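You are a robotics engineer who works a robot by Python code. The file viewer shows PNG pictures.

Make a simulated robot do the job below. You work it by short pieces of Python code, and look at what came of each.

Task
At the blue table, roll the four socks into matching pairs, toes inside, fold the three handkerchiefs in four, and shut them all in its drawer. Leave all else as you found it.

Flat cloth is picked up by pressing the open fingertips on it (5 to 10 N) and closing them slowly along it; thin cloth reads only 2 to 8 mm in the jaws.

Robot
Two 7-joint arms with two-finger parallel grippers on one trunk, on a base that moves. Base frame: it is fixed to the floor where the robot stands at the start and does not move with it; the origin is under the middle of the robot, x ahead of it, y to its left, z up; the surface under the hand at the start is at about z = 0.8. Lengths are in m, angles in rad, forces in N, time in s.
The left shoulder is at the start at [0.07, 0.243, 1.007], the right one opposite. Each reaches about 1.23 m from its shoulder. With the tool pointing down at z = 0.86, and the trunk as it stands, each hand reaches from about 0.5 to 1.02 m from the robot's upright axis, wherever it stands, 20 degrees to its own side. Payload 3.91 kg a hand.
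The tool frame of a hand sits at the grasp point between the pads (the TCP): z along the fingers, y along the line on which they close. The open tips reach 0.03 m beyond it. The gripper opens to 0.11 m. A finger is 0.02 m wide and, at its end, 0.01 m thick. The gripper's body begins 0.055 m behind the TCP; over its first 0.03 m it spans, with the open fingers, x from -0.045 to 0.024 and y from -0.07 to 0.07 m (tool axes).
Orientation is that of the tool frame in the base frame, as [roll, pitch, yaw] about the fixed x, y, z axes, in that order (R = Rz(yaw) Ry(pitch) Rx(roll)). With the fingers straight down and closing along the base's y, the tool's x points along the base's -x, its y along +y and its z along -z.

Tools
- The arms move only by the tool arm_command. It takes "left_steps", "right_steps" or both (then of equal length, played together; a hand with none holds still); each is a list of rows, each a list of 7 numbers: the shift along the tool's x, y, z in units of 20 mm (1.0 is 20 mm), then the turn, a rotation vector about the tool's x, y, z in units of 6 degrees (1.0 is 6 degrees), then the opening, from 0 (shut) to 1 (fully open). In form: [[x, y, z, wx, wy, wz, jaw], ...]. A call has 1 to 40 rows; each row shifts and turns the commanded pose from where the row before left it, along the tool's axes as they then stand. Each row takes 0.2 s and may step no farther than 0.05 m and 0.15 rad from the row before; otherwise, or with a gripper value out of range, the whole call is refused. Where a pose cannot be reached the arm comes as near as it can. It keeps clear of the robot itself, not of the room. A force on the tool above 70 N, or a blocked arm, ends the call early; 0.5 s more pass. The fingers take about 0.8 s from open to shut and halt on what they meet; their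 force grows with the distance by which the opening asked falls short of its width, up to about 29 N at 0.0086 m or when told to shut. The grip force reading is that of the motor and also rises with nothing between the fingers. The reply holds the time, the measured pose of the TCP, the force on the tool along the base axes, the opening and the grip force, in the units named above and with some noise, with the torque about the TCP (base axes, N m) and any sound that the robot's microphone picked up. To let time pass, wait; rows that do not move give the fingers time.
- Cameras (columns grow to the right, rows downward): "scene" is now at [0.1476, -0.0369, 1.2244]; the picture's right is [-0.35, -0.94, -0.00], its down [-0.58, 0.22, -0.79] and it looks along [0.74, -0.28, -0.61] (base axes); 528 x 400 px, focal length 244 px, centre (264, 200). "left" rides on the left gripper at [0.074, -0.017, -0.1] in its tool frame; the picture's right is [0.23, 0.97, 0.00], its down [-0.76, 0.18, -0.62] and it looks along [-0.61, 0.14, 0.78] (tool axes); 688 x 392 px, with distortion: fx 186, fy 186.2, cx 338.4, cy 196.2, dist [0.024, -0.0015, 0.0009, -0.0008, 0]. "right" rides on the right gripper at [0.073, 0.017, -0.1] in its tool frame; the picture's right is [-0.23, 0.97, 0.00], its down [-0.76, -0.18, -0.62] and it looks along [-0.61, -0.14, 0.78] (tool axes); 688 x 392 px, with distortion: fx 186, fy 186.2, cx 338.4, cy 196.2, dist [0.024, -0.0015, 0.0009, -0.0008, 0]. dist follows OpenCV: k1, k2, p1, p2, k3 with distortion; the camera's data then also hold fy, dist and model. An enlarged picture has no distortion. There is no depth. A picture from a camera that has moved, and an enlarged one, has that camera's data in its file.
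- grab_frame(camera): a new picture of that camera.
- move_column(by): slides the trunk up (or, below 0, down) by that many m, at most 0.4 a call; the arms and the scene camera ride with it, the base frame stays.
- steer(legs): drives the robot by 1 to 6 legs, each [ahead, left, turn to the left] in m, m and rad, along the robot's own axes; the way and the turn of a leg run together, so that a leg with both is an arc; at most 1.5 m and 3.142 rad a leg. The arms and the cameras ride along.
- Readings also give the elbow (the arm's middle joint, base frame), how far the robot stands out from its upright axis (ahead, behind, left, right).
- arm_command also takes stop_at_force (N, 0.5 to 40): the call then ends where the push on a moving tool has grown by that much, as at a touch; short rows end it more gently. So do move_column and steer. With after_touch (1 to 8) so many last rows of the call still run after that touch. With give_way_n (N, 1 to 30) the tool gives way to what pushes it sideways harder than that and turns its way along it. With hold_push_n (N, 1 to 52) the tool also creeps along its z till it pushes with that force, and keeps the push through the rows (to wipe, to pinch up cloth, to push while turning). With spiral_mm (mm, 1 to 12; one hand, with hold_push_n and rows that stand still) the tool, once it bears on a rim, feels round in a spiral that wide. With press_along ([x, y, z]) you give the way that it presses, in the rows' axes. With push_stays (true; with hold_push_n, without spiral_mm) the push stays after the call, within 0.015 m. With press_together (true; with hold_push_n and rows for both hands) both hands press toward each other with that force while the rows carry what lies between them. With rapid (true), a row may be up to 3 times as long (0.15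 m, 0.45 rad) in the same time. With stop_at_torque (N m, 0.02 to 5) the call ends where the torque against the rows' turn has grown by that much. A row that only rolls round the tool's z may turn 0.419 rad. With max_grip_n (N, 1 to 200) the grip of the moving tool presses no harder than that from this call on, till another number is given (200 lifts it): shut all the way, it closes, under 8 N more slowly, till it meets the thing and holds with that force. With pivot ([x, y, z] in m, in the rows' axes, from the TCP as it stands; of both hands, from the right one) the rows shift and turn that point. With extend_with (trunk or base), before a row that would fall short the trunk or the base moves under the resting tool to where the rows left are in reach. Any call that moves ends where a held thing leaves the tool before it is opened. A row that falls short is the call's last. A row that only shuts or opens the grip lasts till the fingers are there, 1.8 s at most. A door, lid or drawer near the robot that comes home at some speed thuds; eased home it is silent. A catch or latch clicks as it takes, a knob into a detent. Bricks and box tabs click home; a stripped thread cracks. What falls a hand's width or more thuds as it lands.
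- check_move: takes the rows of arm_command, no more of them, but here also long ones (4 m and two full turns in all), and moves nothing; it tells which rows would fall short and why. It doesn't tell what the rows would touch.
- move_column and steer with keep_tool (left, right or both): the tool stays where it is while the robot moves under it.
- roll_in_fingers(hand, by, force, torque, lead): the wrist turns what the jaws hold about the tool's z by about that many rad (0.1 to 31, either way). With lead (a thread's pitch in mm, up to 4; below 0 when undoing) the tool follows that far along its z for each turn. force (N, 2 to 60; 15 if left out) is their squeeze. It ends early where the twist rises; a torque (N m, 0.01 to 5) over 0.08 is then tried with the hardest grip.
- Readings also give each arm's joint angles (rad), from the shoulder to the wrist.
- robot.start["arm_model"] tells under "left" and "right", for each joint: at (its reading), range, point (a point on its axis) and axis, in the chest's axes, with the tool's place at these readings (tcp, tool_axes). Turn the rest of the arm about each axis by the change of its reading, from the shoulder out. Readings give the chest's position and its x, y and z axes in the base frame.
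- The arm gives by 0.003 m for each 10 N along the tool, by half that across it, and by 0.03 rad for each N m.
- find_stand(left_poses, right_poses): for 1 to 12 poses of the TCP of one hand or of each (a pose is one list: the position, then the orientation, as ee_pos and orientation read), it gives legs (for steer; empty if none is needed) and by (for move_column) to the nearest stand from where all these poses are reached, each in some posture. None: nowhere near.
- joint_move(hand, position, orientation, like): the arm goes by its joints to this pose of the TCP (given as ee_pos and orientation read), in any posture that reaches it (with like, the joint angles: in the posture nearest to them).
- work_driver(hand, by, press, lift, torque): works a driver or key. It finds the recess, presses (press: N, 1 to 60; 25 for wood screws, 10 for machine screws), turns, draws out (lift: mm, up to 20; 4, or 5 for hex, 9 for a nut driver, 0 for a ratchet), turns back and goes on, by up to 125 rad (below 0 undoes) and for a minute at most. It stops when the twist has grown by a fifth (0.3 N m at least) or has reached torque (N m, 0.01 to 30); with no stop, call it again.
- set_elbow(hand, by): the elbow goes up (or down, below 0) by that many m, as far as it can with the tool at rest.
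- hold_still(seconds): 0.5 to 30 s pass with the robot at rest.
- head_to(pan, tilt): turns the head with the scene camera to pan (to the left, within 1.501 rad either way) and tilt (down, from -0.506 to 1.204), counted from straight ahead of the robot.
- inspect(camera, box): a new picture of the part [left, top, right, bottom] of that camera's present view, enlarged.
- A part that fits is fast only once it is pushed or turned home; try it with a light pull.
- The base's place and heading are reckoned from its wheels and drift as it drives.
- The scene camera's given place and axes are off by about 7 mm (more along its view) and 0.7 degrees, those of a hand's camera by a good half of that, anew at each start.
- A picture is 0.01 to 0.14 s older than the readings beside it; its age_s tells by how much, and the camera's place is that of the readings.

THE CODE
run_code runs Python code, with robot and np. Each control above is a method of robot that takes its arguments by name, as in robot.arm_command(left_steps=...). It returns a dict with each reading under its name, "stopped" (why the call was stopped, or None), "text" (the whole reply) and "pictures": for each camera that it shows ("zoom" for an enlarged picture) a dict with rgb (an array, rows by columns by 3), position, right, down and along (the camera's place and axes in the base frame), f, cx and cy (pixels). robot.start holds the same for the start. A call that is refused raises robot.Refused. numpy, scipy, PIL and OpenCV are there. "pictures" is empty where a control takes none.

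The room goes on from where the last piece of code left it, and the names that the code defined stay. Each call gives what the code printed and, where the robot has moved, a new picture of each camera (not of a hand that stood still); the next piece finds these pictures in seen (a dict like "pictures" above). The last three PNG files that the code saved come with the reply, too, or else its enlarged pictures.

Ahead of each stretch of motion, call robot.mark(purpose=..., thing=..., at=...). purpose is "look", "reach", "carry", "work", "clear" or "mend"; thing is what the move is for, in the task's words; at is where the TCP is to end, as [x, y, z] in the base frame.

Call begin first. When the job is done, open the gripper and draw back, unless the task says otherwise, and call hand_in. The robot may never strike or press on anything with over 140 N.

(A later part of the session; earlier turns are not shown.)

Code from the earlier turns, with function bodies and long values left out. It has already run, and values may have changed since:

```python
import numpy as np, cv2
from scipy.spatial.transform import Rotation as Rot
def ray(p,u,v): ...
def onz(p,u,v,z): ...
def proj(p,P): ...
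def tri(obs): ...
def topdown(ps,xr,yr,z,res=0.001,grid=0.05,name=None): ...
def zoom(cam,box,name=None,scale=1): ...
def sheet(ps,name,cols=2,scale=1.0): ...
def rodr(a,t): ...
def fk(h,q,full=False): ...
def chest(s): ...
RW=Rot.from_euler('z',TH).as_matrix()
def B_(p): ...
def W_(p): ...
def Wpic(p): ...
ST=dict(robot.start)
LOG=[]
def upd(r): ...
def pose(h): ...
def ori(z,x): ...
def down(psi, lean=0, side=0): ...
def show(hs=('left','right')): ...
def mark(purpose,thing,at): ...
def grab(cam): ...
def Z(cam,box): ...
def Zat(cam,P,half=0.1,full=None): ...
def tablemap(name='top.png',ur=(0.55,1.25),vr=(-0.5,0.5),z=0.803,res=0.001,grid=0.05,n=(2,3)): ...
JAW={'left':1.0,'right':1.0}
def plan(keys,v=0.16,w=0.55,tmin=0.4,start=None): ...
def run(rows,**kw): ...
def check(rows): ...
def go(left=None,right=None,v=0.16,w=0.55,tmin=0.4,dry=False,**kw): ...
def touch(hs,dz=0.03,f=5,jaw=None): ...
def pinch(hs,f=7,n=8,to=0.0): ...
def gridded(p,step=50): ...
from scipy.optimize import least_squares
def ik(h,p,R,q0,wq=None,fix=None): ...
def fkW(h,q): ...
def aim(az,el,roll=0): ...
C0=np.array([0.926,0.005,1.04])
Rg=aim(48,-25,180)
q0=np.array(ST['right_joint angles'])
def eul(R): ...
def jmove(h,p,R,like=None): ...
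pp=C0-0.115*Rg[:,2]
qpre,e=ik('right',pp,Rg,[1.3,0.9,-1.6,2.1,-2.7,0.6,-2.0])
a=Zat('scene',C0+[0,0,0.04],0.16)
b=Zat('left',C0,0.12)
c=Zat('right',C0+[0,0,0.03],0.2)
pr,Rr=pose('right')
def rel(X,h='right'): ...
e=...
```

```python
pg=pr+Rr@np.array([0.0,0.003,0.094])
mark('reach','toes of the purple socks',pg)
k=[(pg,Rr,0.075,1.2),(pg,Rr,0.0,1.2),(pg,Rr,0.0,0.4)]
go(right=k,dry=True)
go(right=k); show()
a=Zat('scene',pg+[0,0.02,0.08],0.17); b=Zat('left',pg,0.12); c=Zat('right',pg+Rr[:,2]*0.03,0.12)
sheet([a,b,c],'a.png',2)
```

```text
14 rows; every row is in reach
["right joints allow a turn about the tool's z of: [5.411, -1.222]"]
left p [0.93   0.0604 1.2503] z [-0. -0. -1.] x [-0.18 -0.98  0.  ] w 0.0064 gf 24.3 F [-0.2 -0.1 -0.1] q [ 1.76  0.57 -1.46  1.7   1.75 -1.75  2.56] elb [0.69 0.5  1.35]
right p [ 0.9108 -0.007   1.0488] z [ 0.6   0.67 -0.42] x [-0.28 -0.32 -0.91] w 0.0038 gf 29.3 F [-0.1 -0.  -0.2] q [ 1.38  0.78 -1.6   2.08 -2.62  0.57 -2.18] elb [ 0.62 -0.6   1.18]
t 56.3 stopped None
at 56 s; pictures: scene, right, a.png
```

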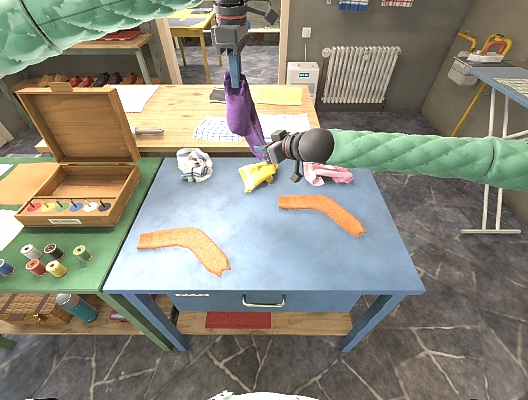

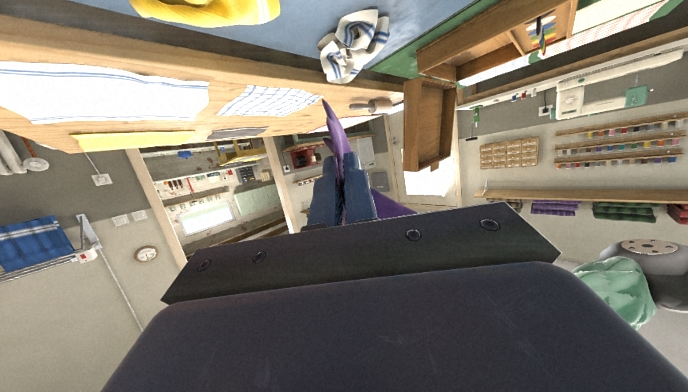

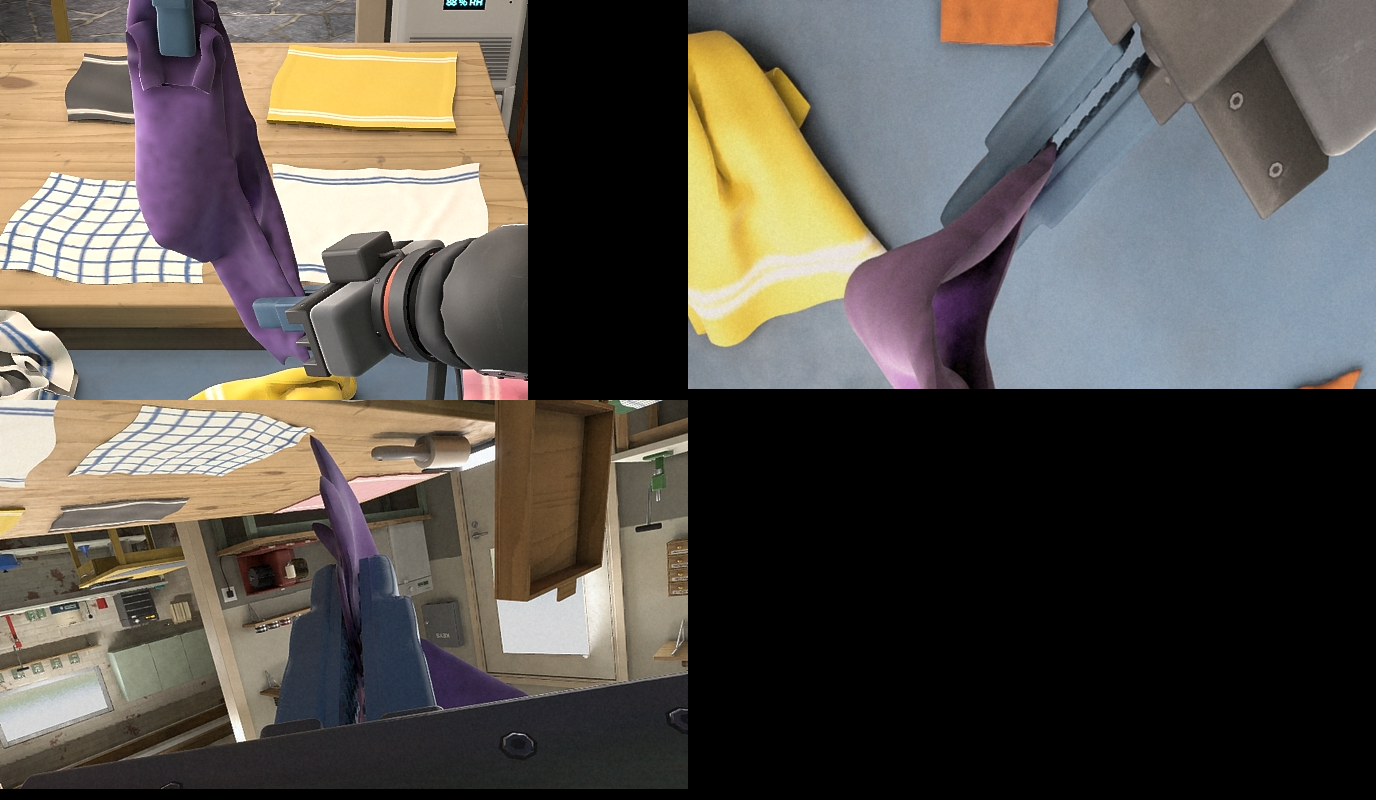

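```python
def straight(target_fn,el,j5,roll):
    def f(x):
        q=np.r_[x[:4],j5,0,x[4]]; P,O,_=fkW('right',q); d=O[:,2]
        az=np.degrees(np.arctan2(d[1],d[0])); Rt=aim(az,el,roll)
        return np.r_[P-target_fn(Rt),0.3*Rot.from_matrix(O@Rt.T).as_rotvec()]
    s=least_squares(f,[1.3,0.8,-1.6,2.0,np.radians(roll)-np.radians(110)-j5 if roll<0 else -2.0]); q=np.r_[s.x[:4],j5,0,s.x[4]]
    return q,fkW('right',q),s.cost
Bt=pose('left')[0]+[0,0,-0.03]
q,(P,O,pts),c_=straight(lambda R:Bt+0.175*R[:,0]-0.015*R[:,2],-10,-2.65,180)
print(np.round(q,3),P,np.round(O,2),np.degrees(np.arctan2(O[1,2],O[0,2])),c_)
q0=np.array(ST['right_joint angles'])
for s in np.linspace(0,1,5):
    Pp,Oo,_=fkW('right',q0+(q-q0)*s); print(np.round(Pp,3),round(np.linalg.norm(Pp+0.015*Oo[:,2]-Bt),3),round(np.linalg.norm(Pp-0.015*Oo[:,2]-Bt),3))
```

```text
[ 1.392  0.77  -1.68   1.948 -2.65   0.    -2.279] [0.91361257 0.01833233 1.05056337] [[-0.06 -0.93  0.36]
 [-0.16  0.36  0.92]
 [-0.98 -0.   -0.17]] 68.73353568835043 1.55520460374062e-11
[ 0.911 -0.008  1.05 ] 0.186 0.184
[0.914 0.002 1.049] 0.183 0.181
[0.915 0.01  1.049] 0.18 0.179
[0.915 0.015 1.05 ] 0.177 0.178
[0.914 0.018 1.051] 0.175 0.178
at 56 s; pictures: none, as the robot has not moved
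```

```python
mark('work','roll the purple socks',P)
jmove('right',P,O,q); show()
r=robot.check_move(right_steps=[[0,0,0,0,0,np.degrees(0.4)/6,0]]*26); print(r['text'])
pr,Rr=pose('right')
a=Zat('scene',pr+[0,0.02,0.08],0.17); b=Zat('left',pr,0.12); c=Zat('right',pr+Rr[:,2]*0.03,0.12)
sheet([a,b,c],'a.png',2)
```

```text
[]
left p [0.9301 0.0604 1.2504] z [-0. -0. -1.] x [-0.18 -0.98  0.  ] w 0.0064 gf 24.4 F [-0.2 -0.2  0.1] q [ 1.76  0.57 -1.46  1.7   1.75 -1.74  2.56] elb [0.69 0.5  1.35]
right p [0.9139 0.0185 1.0505] z [ 0.36  0.92 -0.18] x [-0.07 -0.17 -0.98] w 0.0038 gf 29.1 F [-0.1 -0.1 -0.4] q [ 1.4   0.77 -1.69  1.95 -2.61  0.   -2.31] elb [ 0.62 -0.6   1.19]
t 57.9 stopped None
right hand would fall short: row 16, 17, 24, 25 (row 16: joint 7 at its end (1 is at the shoulder); short by 0.001 m and 0.14 rad; another posture of the arm reaches the last pose; with extend_with the robot looks for a place from which the rows are in reach)
at 58 s; pictures: scene, right, a.png
```

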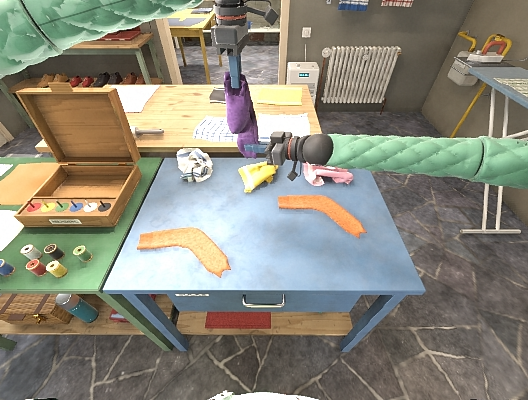

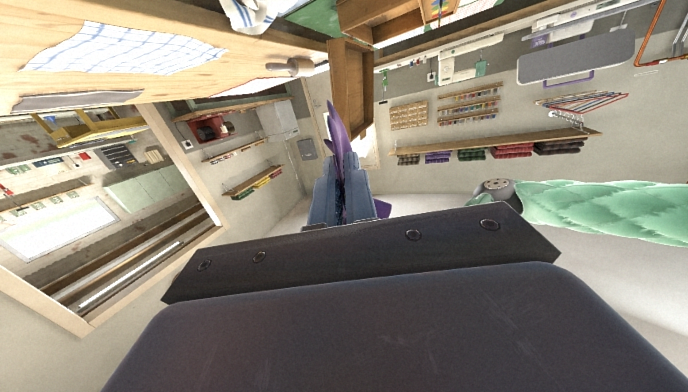

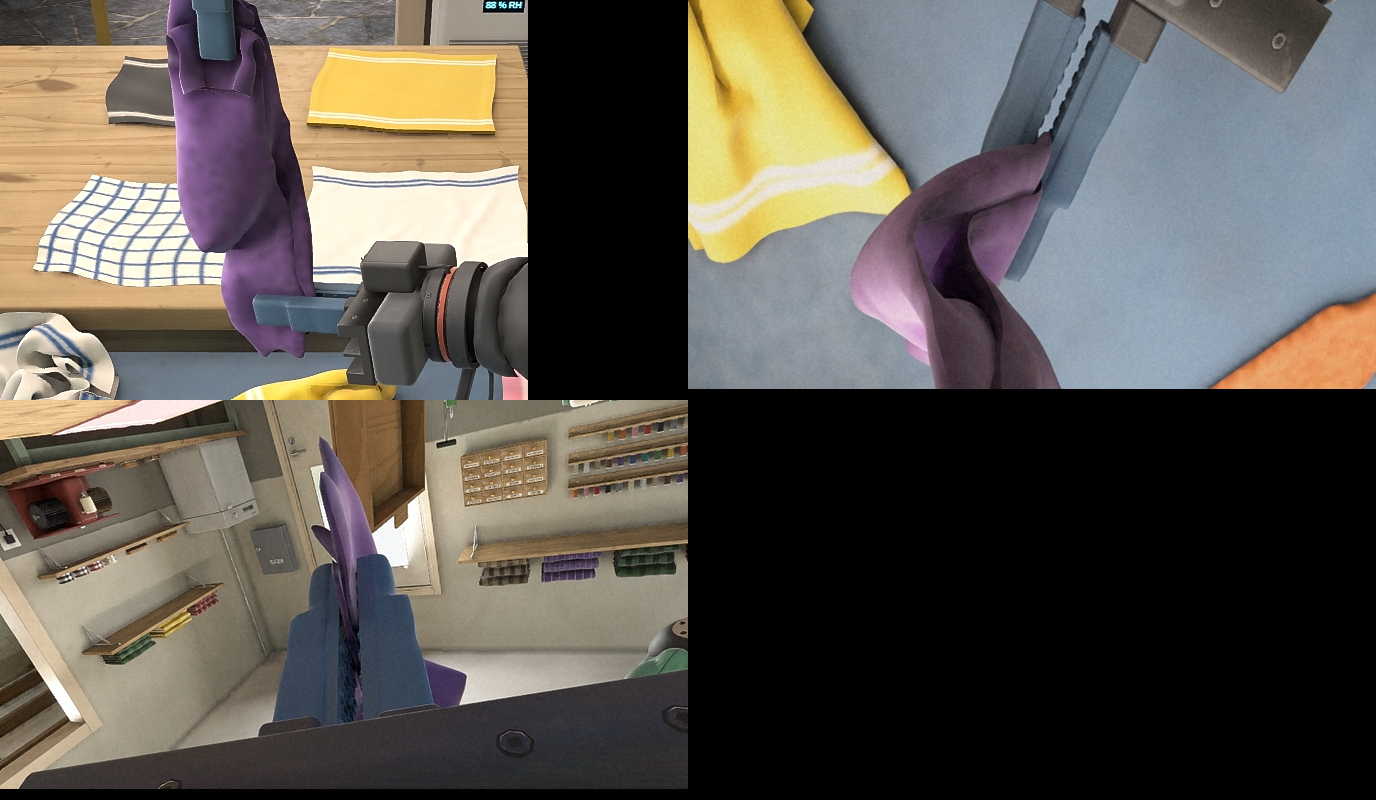

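```python
def wind_rows(dth,Bp,BR,step=0.25):
    n=int(np.ceil(abs(dth)/step)); p,R=pose('left'); Bp=np.array(Bp,float)
    rv=Rot.from_matrix(R.T@BR).as_rotvec()/n; L=[];RR=R
    for i in range(n):
        d=RR.T@((Bp-p)/n); L.append([float(x) for x in np.r_[d/0.02,np.degrees(rv)/6,JAW['left']]]); RR=RR@Rot.from_rotvec(rv).as_matrix()
    return {'left':L,'right':[[0,0,0,0,0,float(np.degrees(dth/n)/6),JAW['right']]]*n}
r=robot.check_move(right_steps=[[0,0,0,0,0,np.degrees(0.25)/6,0]]*40); print(r['text'])
pA,RA=pose('right'); dA=RA[:,2]; upA=-RA[:,0]; nearA=np.cross(upA,dA); print(nearA)
def Bat(dist,back=0.005,near=0.015): return pA+back*dA+dist*upA+near*nearA+np.array([0,0,0.03])
def views(h=0.15):
    pr,Rr=pose('right')
    a=Zat('scene',pr+[0,0.02,0.04],h); b=Zat('left',pr+0.02*Rr[:,2],0.09); c=Zat('right',pr+Rr[:,2]*0.02,0.09)
    sheet([a,b,c],'a.png',2); return a,b,c
mark('work','roll the purple socks',pA)
run(wind_rows(np.pi,Bat(0.136),down(72))); run({'left':[[0,0,0,0,0,0,0]]*2}); show(); a,b,c=views()
```

```text
right hand would fall short: row 26, 38, 39 (row 26: joint 7 at its end (1 is at the shoulder); short by 0.001 m and 0.244 rad; another posture of the arm reaches the last pose; with extend_with the robot looks for a place from which the rows are in reach)
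[-0.93054163  0.3661726   0.00314592]
["left joints allow a turn about the tool's z of: [5.411, -0.524]", "right joints allow a turn about the tool's z of: [2.967, -4.014]"]
["left joints allow a turn about the tool's z of: [5.411, -0.524]"]
left p [0.9116 0.0507 1.214 ] z [-0.  0. -1.] x [-0.31 -0.95 -0.  ] w 0.0064 gf 24.2 F [ 0.4 -0.2 -0.2] q [ 1.73  0.58 -1.48  1.76  1.73 -1.71  2.46] elb [0.69 0.5  1.33]
right p [0.9142 0.0185 1.0504] z [ 0.35  0.92 -0.18] x [0.06 0.17 0.98] w 0.0038 gf 28.5 F [-0.1 -0.4  0.2] q [ 1.63  0.73 -1.97  1.95 -1.54 -0.18 -0.13] elb [ 0.64 -0.58  1.27]
t 62.0 stopped None
at 63 s; pictures: scene, right, left, a.png
```

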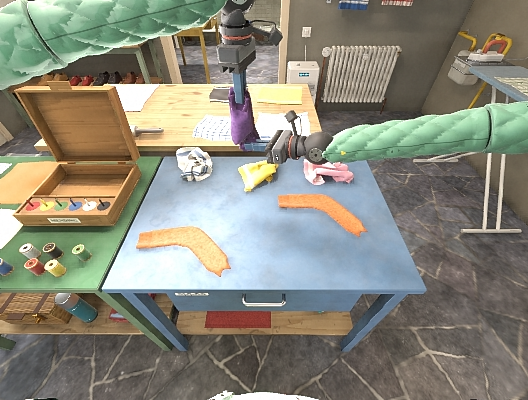

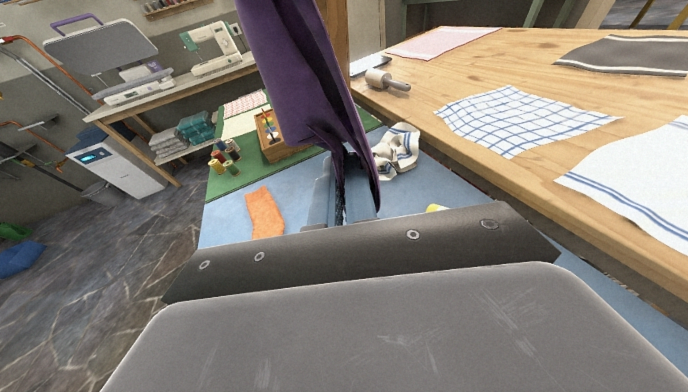

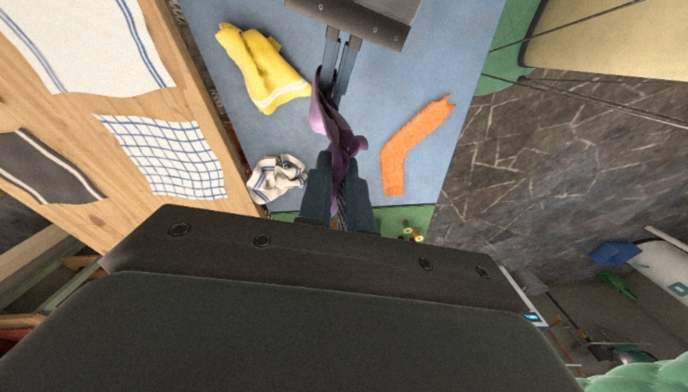

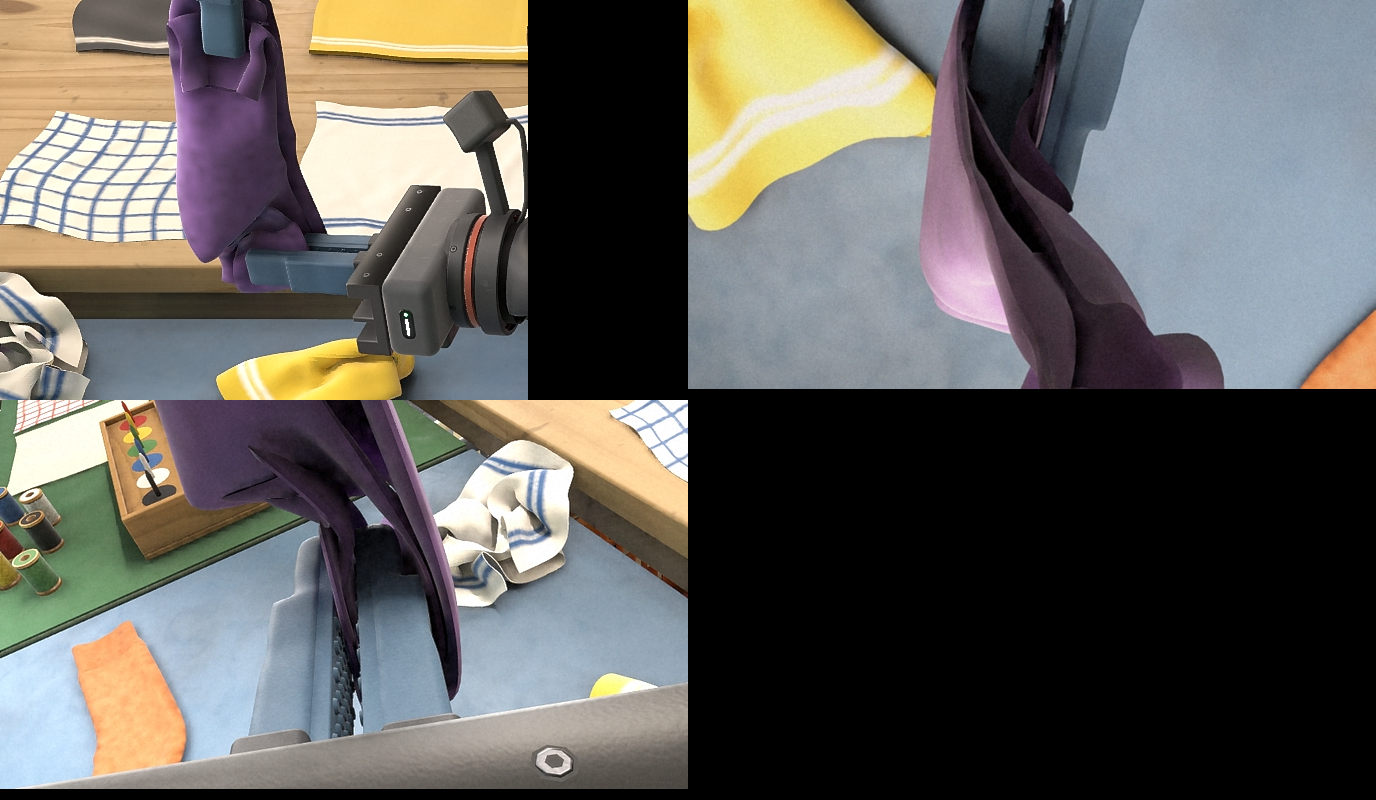

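```python
r=robot.check_move(right_steps=[[0,0,0,0,0,np.degrees(0.2)/6,0]]*35); print(r['text'])
run(wind_rows(np.radians(150),Bat(0.089,0.003,0.008),down(70))); show(); a,b,c=views(0.12)
```

```text
right hand would fall short: row 16, 17, 32, 33 (row 16: joint 7 at its end (1 is at the shoulder); short by 0.001 m and 0.087 rad; another posture of the arm reaches the last pose; with extend_with the robot looks for a place from which the rows are in reach)
["left joints allow a turn about the tool's z of: [5.411, -0.524]", "right joints allow a turn about the tool's z of: [0.349, -6.283]"]
left p [0.9135 0.0376 1.1681] z [ 0. -0. -1.] x [-0.34 -0.94  0.  ] w 0.0064 gf 24.7 F [ 0.6 -0.3 -1.4] q [ 1.68  0.56 -1.5   1.77  1.68 -1.68  2.44] elb [0.7  0.49 1.31]
right p [0.9141 0.0184 1.0509] z [ 0.35  0.92 -0.18] x [ 0.41 -0.32 -0.85] w 0.0038 gf 29.0 F [-0.9 -0.3  1.3] q [ 1.67  0.72 -2.01  1.95 -1.54 -0.2   2.51] elb [ 0.64 -0.58  1.28]
t 69.9 stopped None
at 71 s; pictures: scene, right, left, a.png
```

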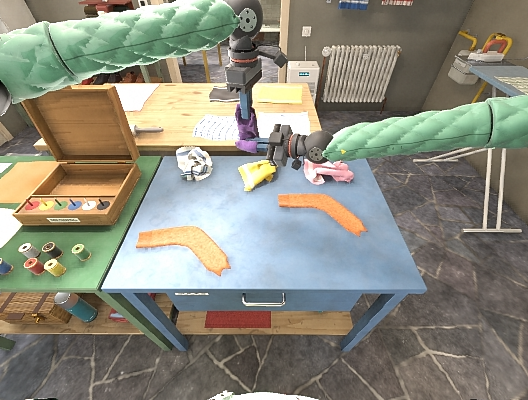

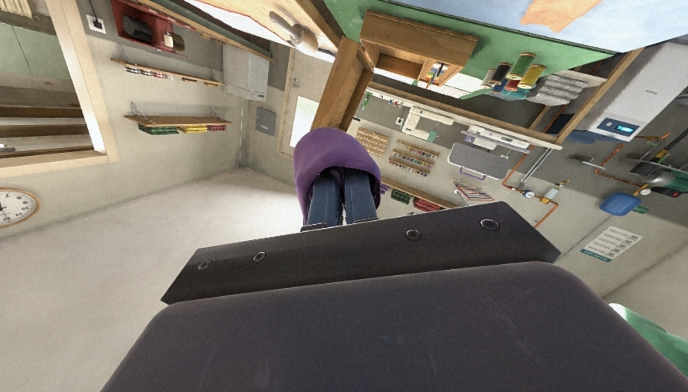

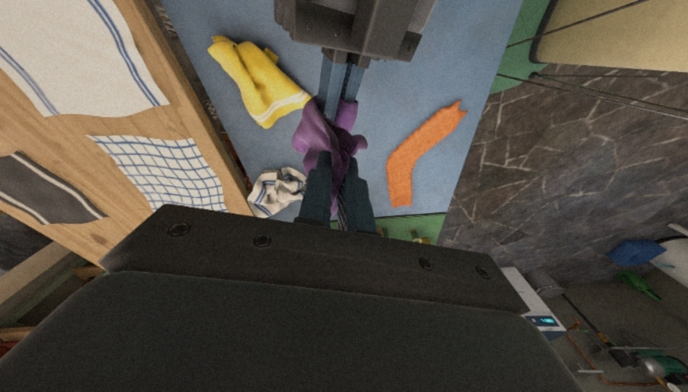

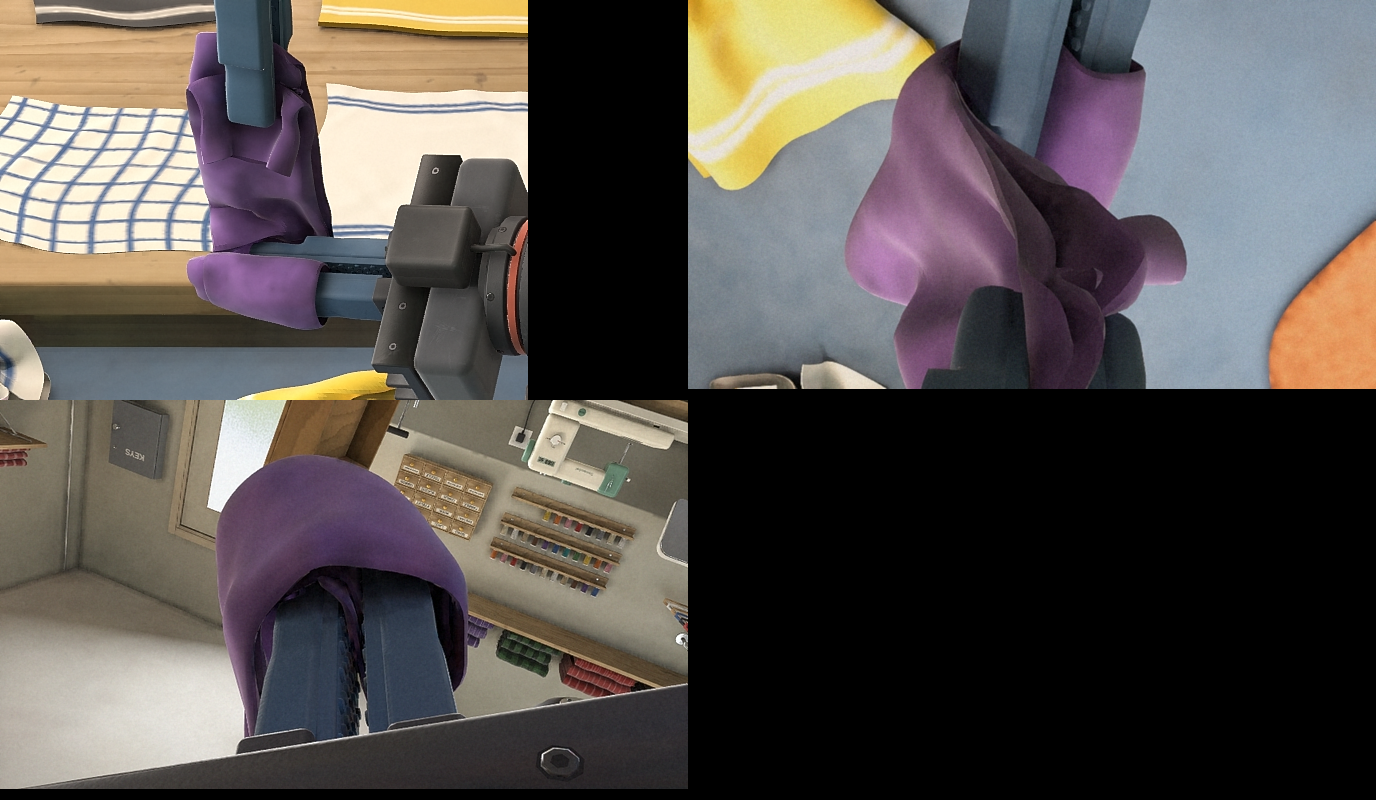

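```python
def Borb(al,rho,side,back=0.003,psi=70):
    R=down(psi,side=side); a=np.radians(al)
    return (pA+back*dA+rho*(np.cos(a)*upA+np.sin(a)*nearA)-0.03*R[:,2],R,0.0)
def rollR(R,deg): return R@Rot.from_euler('z',np.radians(deg)).as_matrix()
pr,Rr=pose('right')
kl=[Borb(28,0.073,12),Borb(52,0.057,22),Borb(75,0.043,30)]
kr=[(pr,rollR(Rr,8),0),(pr,rollR(Rr,16),0),(pr,rollR(Rr,22),0)]
go(left=kl,right=kr,tmin=0.7,dry=True)
go(left=kl,right=kr,tmin=0.7); show(); a,b,c=views(0.12)
```

```text
11 rows; every row is in reach
["left joints allow a turn about the tool's z of: [6.109, -0.349]", "right joints allow a turn about the tool's z of: [0.0, -6.283]"]
left p [0.8634 0.0429 1.0867] z [ 0.47 -0.17 -0.87] x [-0.34 -0.94  0.  ] w 0.0062 gf 23.7 F [ 0.6 -0.2  0.5] q [ 1.56  0.72 -1.56  2.14  1.09 -1.34  2.71] elb [0.65 0.57 1.25]
right p [0.9138 0.0192 1.0501] z [ 0.36  0.92 -0.17] x [ 0.07 -0.21 -0.98] w 0.0038 gf 29.3 F [-0.7 -0.5 -0.7] q [ 1.66  0.72 -2.01  1.95 -1.51 -0.21  2.86] elb [ 0.65 -0.58  1.28]
t 77.6 stopped None
at 78 s; pictures: scene, right, left, a.png
```

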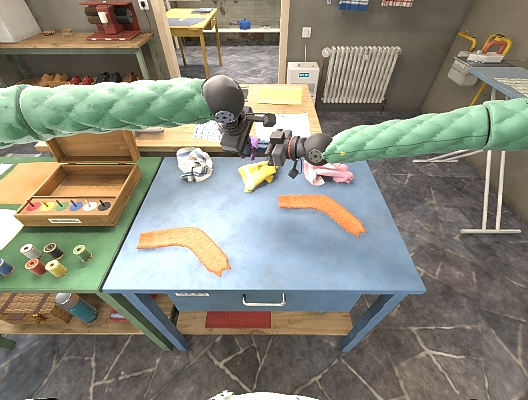

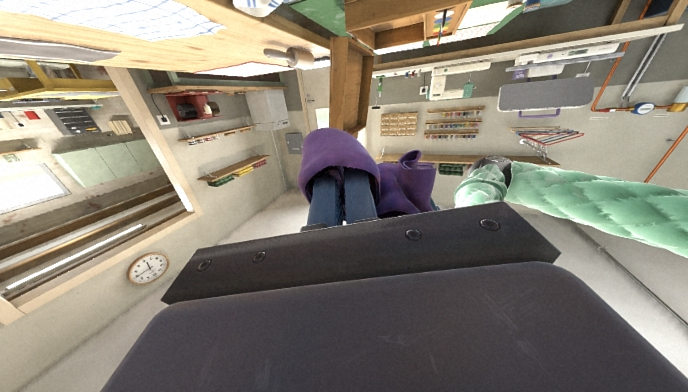

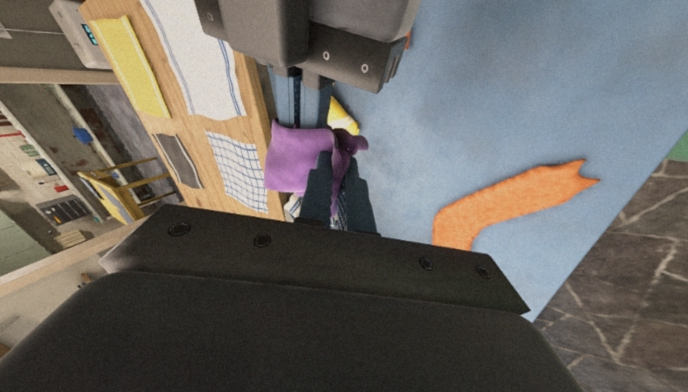

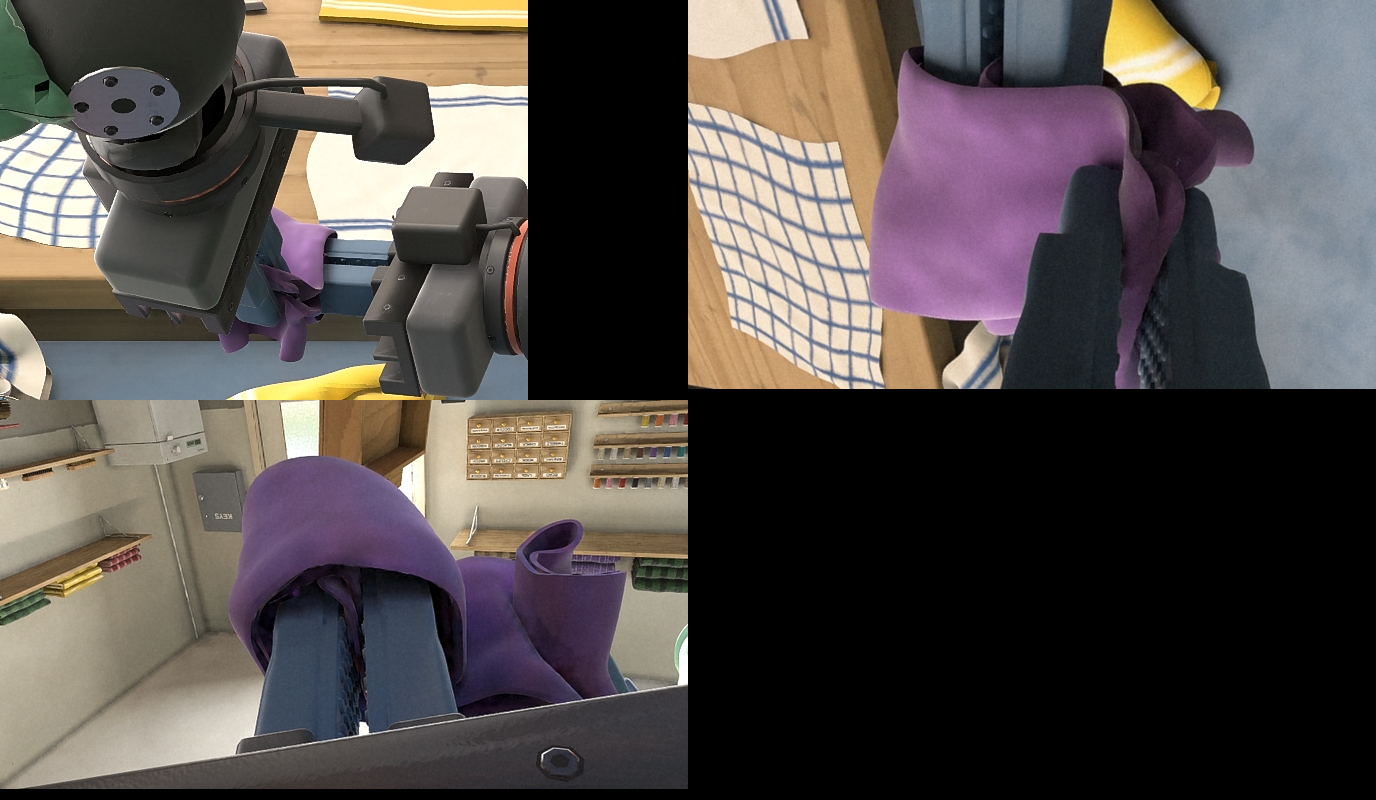

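```python
pl,Rl=pose('left')
pre=Borb(0,0.065,0,back=0.042)
mark('clear','cuffs of the purple socks',pre[0])
k=[(pl+0.012*Rl[:,1],Rl,0.045,0.9),(pl+0.012*Rl[:,1]-0.045*Rl[:,2],down(70,side=22),0.06,0.7),(pre[0],pre[1],0.10,1.0)]
go(left=k); show(); a,b,c=views(0.12)
```

```text
["left joints allow a turn about the tool's z of: [5.236, -0.524]"]
left p [0.9327 0.0674 1.1374] z [ 0.    0.01 -1.  ] x [-0.35 -0.94 -0.01] w 0.1005 gf 0.1 F [ 0.1 -0.2  0.2] q [ 1.66  0.6  -1.53  1.75  1.64 -1.64  2.38] elb [0.69 0.51 1.3 ]
right p [0.914  0.0183 1.0502] z [ 0.36  0.92 -0.17] x [ 0.07 -0.21 -0.98] w 0.0038 gf 28.5 F [ 0.5 -0.3 -0.1] q [ 1.66  0.72 -2.01  1.95 -1.51 -0.21  2.85] elb [ 0.64 -0.58  1.28]
t 80.8 stopped None
at 82 s; pictures: scene, left, a.png
```

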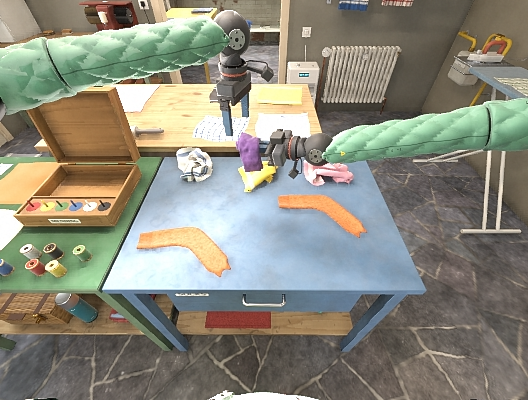

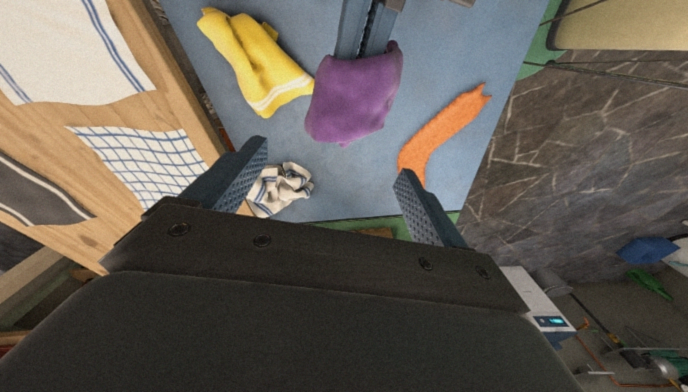

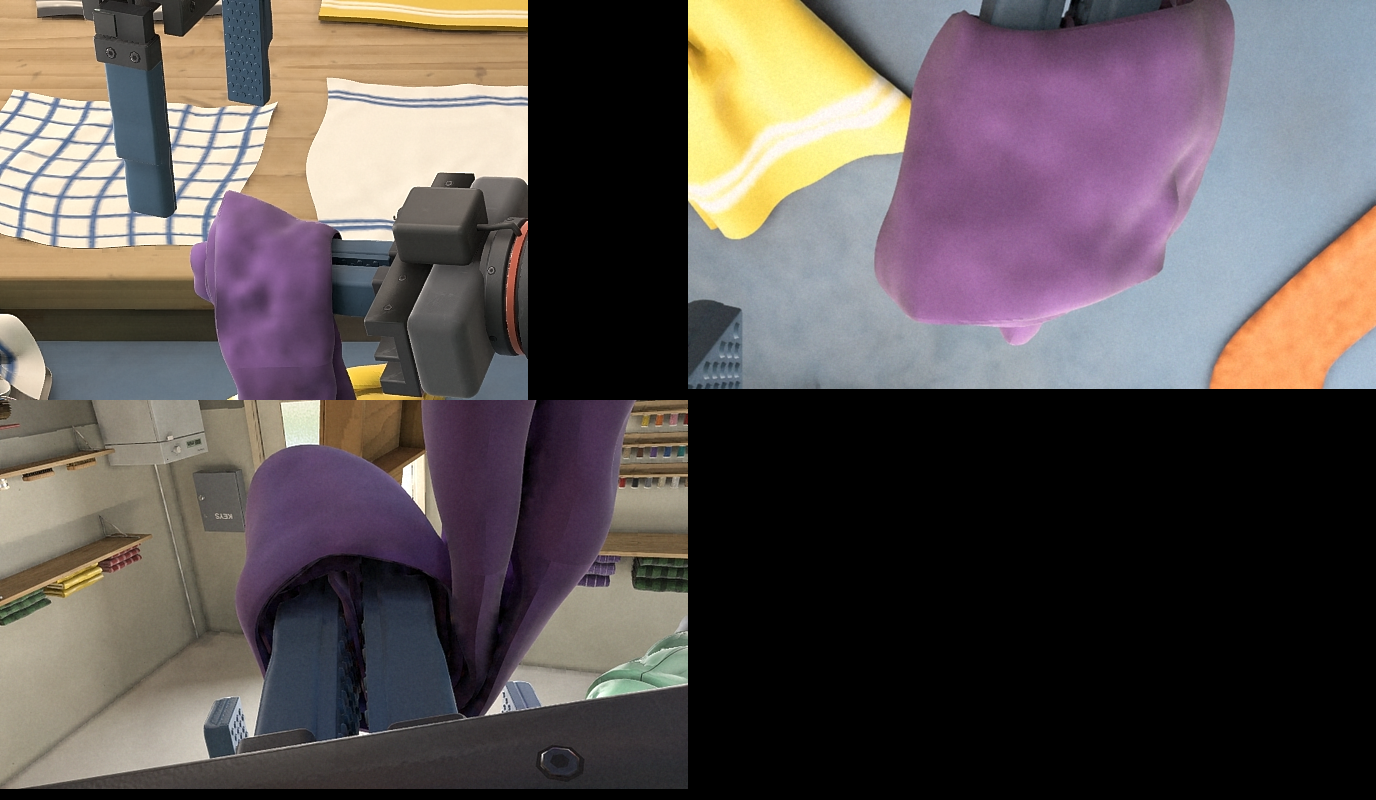

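```python
pr,Rr=pose('right')
Rn=rollR(RA,352+130); qn=np.array([1.40,0.77,-1.69,1.95,0.9,0.0,2.58])
P,O,_=fkW('right',qn); print(P-pA,Rot.from_matrix(O.T@Rn).as_rotvec())
q0=np.array(ST['right_joint angles'])
print([np.round(fkW('right',q0+(qn-q0)*s)[0]-pA,3) for s in(0.25,0.5,0.75)])
mark('work','roll the purple socks',pA)
jmove('right',pA,Rn,qn); show(); a,b,c=views(0.12)
```

```text
[-0.00090821 -0.00019059 -0.00323386] [-0.00334021 -0.00425934  0.01000453]
[array([ 0.012, -0.005, -0.009]), array([ 0.011, -0.005, -0.017]), array([ 0.003, -0.002, -0.016])]
[]
left p [0.9333 0.0671 1.1368] z [ 0.  0. -1.] x [-0.35 -0.94 -0.  ] w 0.1005 gf 0.0 F [ 0.3 -0.1  0.1] q [ 1.66  0.6  -1.53  1.75  1.64 -1.64  2.38] elb [0.69 0.51 1.3 ]
right p [0.9145 0.0186 1.0503] z [ 0.36  0.92 -0.18] x [-0.75  0.39  0.53] w 0.0038 gf 28.8 F [-0.1 -0.3 -0.3] q [ 1.41  0.77 -1.7   1.95  0.88  0.    2.62] elb [ 0.62 -0.6   1.19]
t 87.3 stopped None
at 89 s; pictures: scene, right, a.png
```

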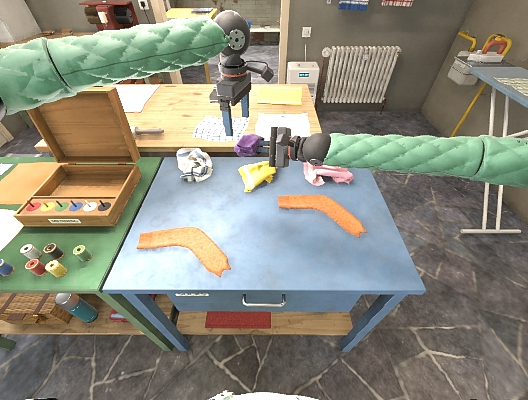

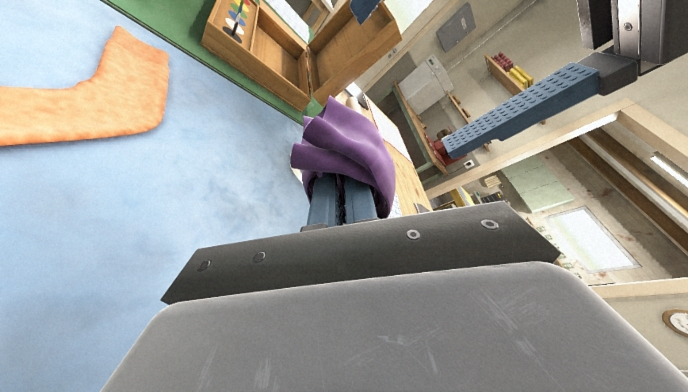

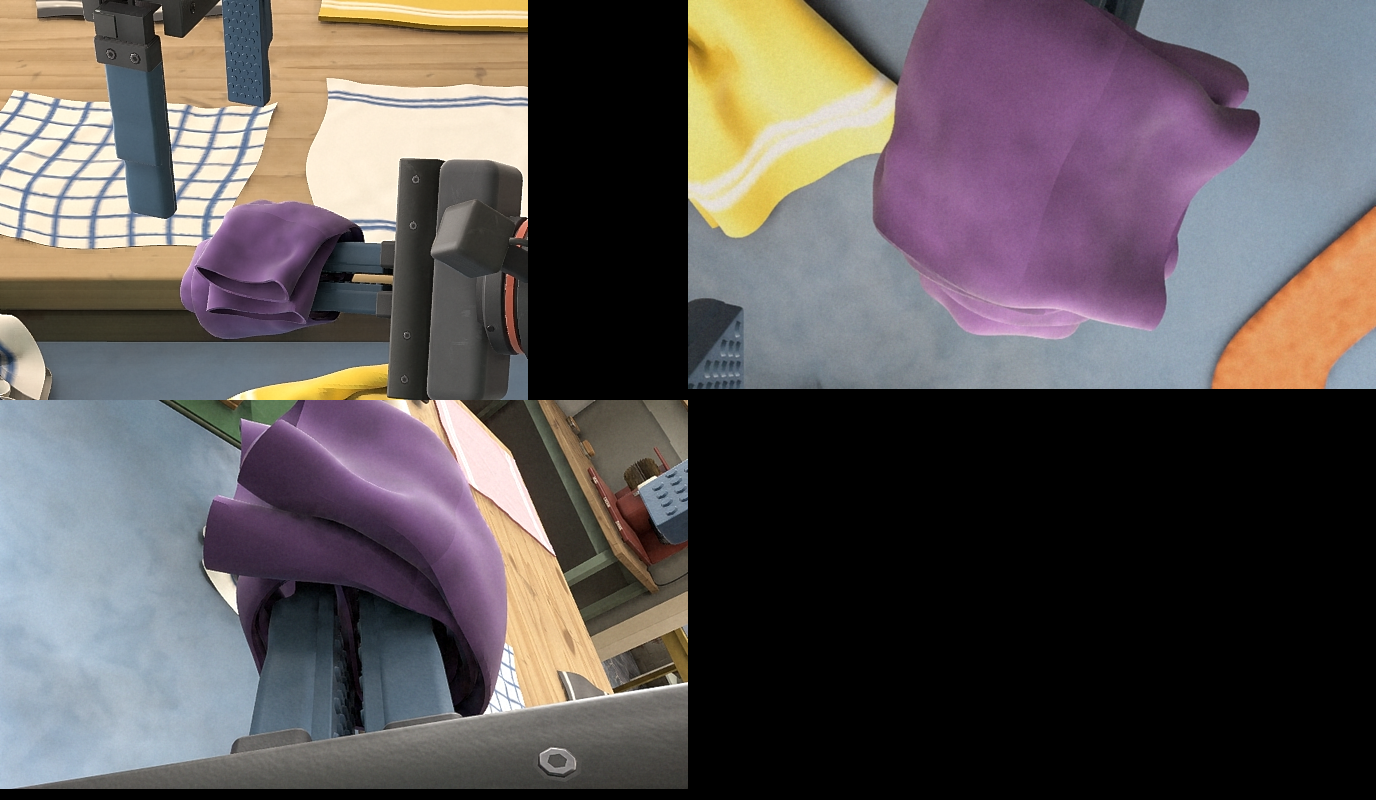

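```python
def overlay(p,pts,col=(0,255,0),lab=None):
    im=p['rgb'].copy()
    for i,P in enumerate(pts):
        u,v=proj(p,np.array(P)); 
        if abs(u)<5000 and abs(v)<5000:
            cv2.circle(im,(int(round(u)),int(round(v))),3,col,-1)
            if lab: cv2.putText(im,str(lab[i]),(int(u)+4,int(v)-4),0,0.4,col,1)
    q=dict(p);q['rgb']=im;return q
pr,Rr=pose('right'); tip=pr+0.03*dA
pts=[tip+dA*k+nearA*n for k in(-0.055,0,0.02) for n in(-0.03,0,0.03)]
sheet([overlay(a,pts),overlay(b,pts),overlay(c,pts)],'a.png',2)
```

```text
at 89 s; pictures: a.png
```

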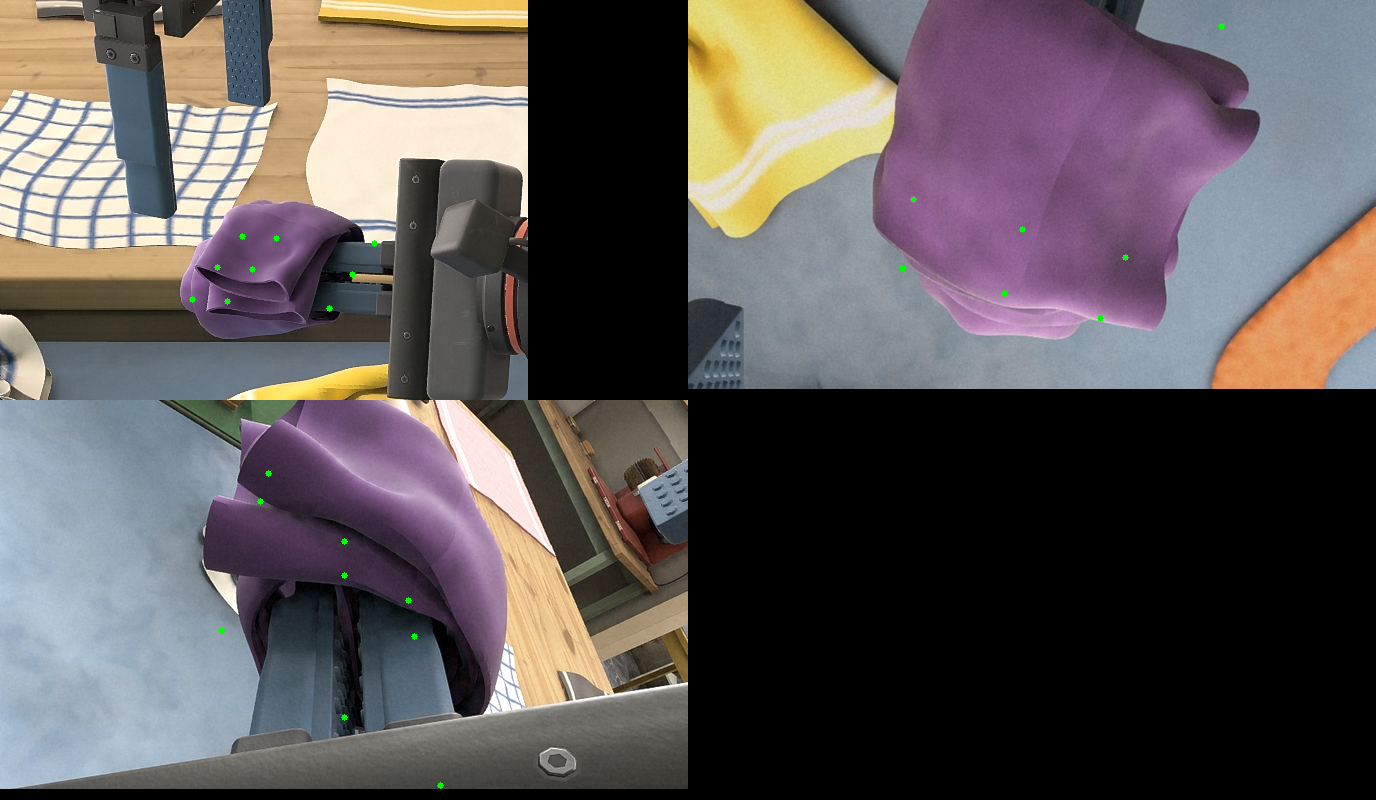

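```python
Rb=down(69); gc=tip+0.0145*dA
g=lambda near,dz: gc+near*nearA+np.array([0,0,0.03+dz])
mark('reach','purple roll',g(0,-0.016))
k=[(g(-0.007,0.03),Rb,0.078,0.6),(g(-0.007,-0.016),Rb,0.074,0.9),(g(0,-0.016),Rb,0.04,0.6),(g(0,-0.016),Rb,0.0,1.0),(None,None,0.0,0.4)]
go(left=k); show(); a,b,c=views(0.12)
```

```text
["left joints allow a turn about the tool's z of: [5.236, -0.524]"]
left p [0.9315 0.0622 1.0568] z [ 0.  0. -1.] x [-0.35 -0.94 -0.  ] w 0.011 gf 26.5 F [ 3.3 10.   1.7] q [ 1.57  0.6  -1.57  1.76  1.56 -1.56  2.38] elb [0.69 0.51 1.26]
right p [0.9136 0.0149 1.0501] z [ 0.36  0.92 -0.18] x [-0.75  0.4   0.52] w 0.0038 gf 28.7 F [ -3.4 -10.5  -2. ] q [ 1.41  0.78 -1.7   1.95  0.88  0.    2.62] elb [ 0.62 -0.6   1.19]
t 93.7 stopped None
at 95 s; pictures: scene, right, left, a.png
```

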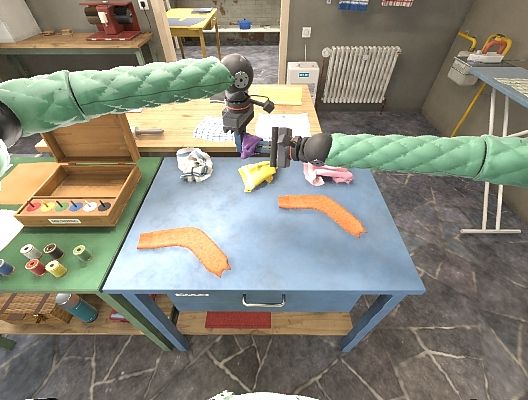

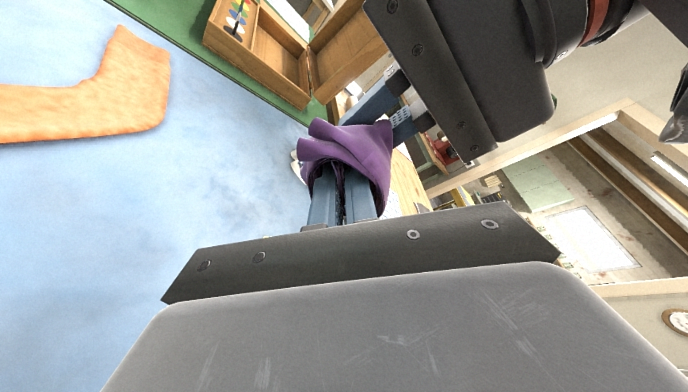

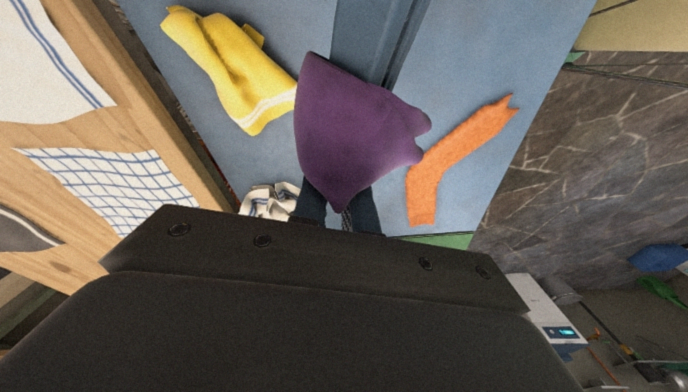

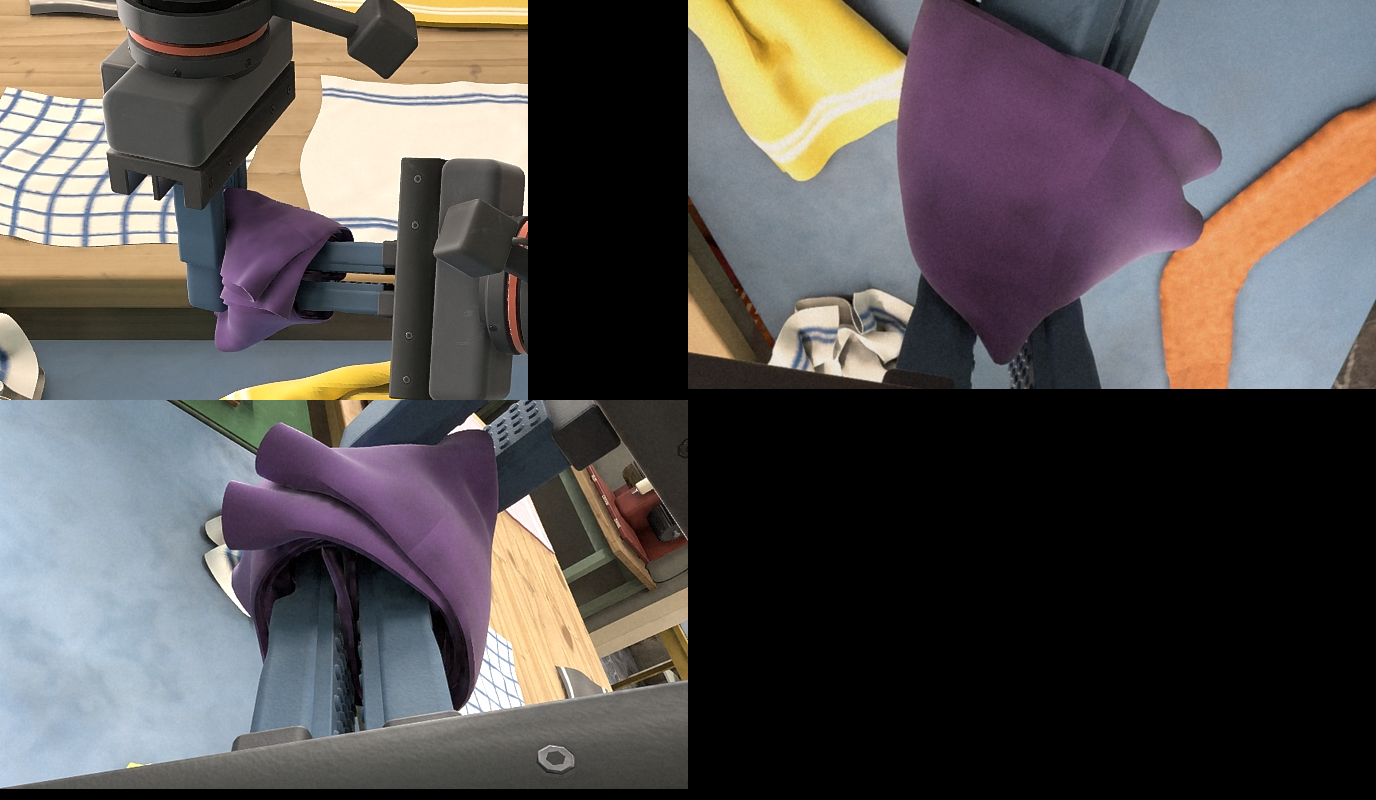

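```python
pl,Rl=pose('left')
mark('work','slide the purple roll off the fingers',pl+0.065*dA)
run({'right':[[0,0,0,0,0,0,0.0095/0.11]]*3}); show(['right'])
go(left=[(pl+0.065*dA,Rl,0.0,1.8)]); show(); a,b,c=views(0.14)
```

```text
["right joints allow a turn about the tool's z of: [2.269, -6.283]"]
right p [0.9127 0.0156 1.0498] z [ 0.35  0.92 -0.18] x [-0.75  0.4   0.52] w 0.0091 gf 0.2 F [-5.7 -9.4 -2.7] q [ 1.42  0.78 -1.71  1.95  0.88  0.    2.62] elb [ 0.62 -0.6   1.19]
t 96.7 stopped None
["left joints allow a turn about the tool's z of: [5.236, -0.698]"]
left p [0.9537 0.1195 1.0438] z [-0. -0. -1.] x [-0.35 -0.94  0.  ] w 0.0091 gf 21.6 F [ 0.3 -0.2  0. ] q [ 1.56  0.66 -1.58  1.73  1.55 -1.55  2.28] elb [0.67 0.54 1.25]
right p [0.9143 0.0188 1.0505] z [ 0.36  0.92 -0.18] x [-0.75  0.4   0.52] w 0.0098 gf 0.0 F [ 0.1 -0.3 -0.1] q [ 1.41  0.77 -1.7   1.95  0.88 -0.    2.62] elb [ 0.62 -0.6   1.19]
t 99.1 stopped None
at 99 s; pictures: scene, right, left, a.png
```

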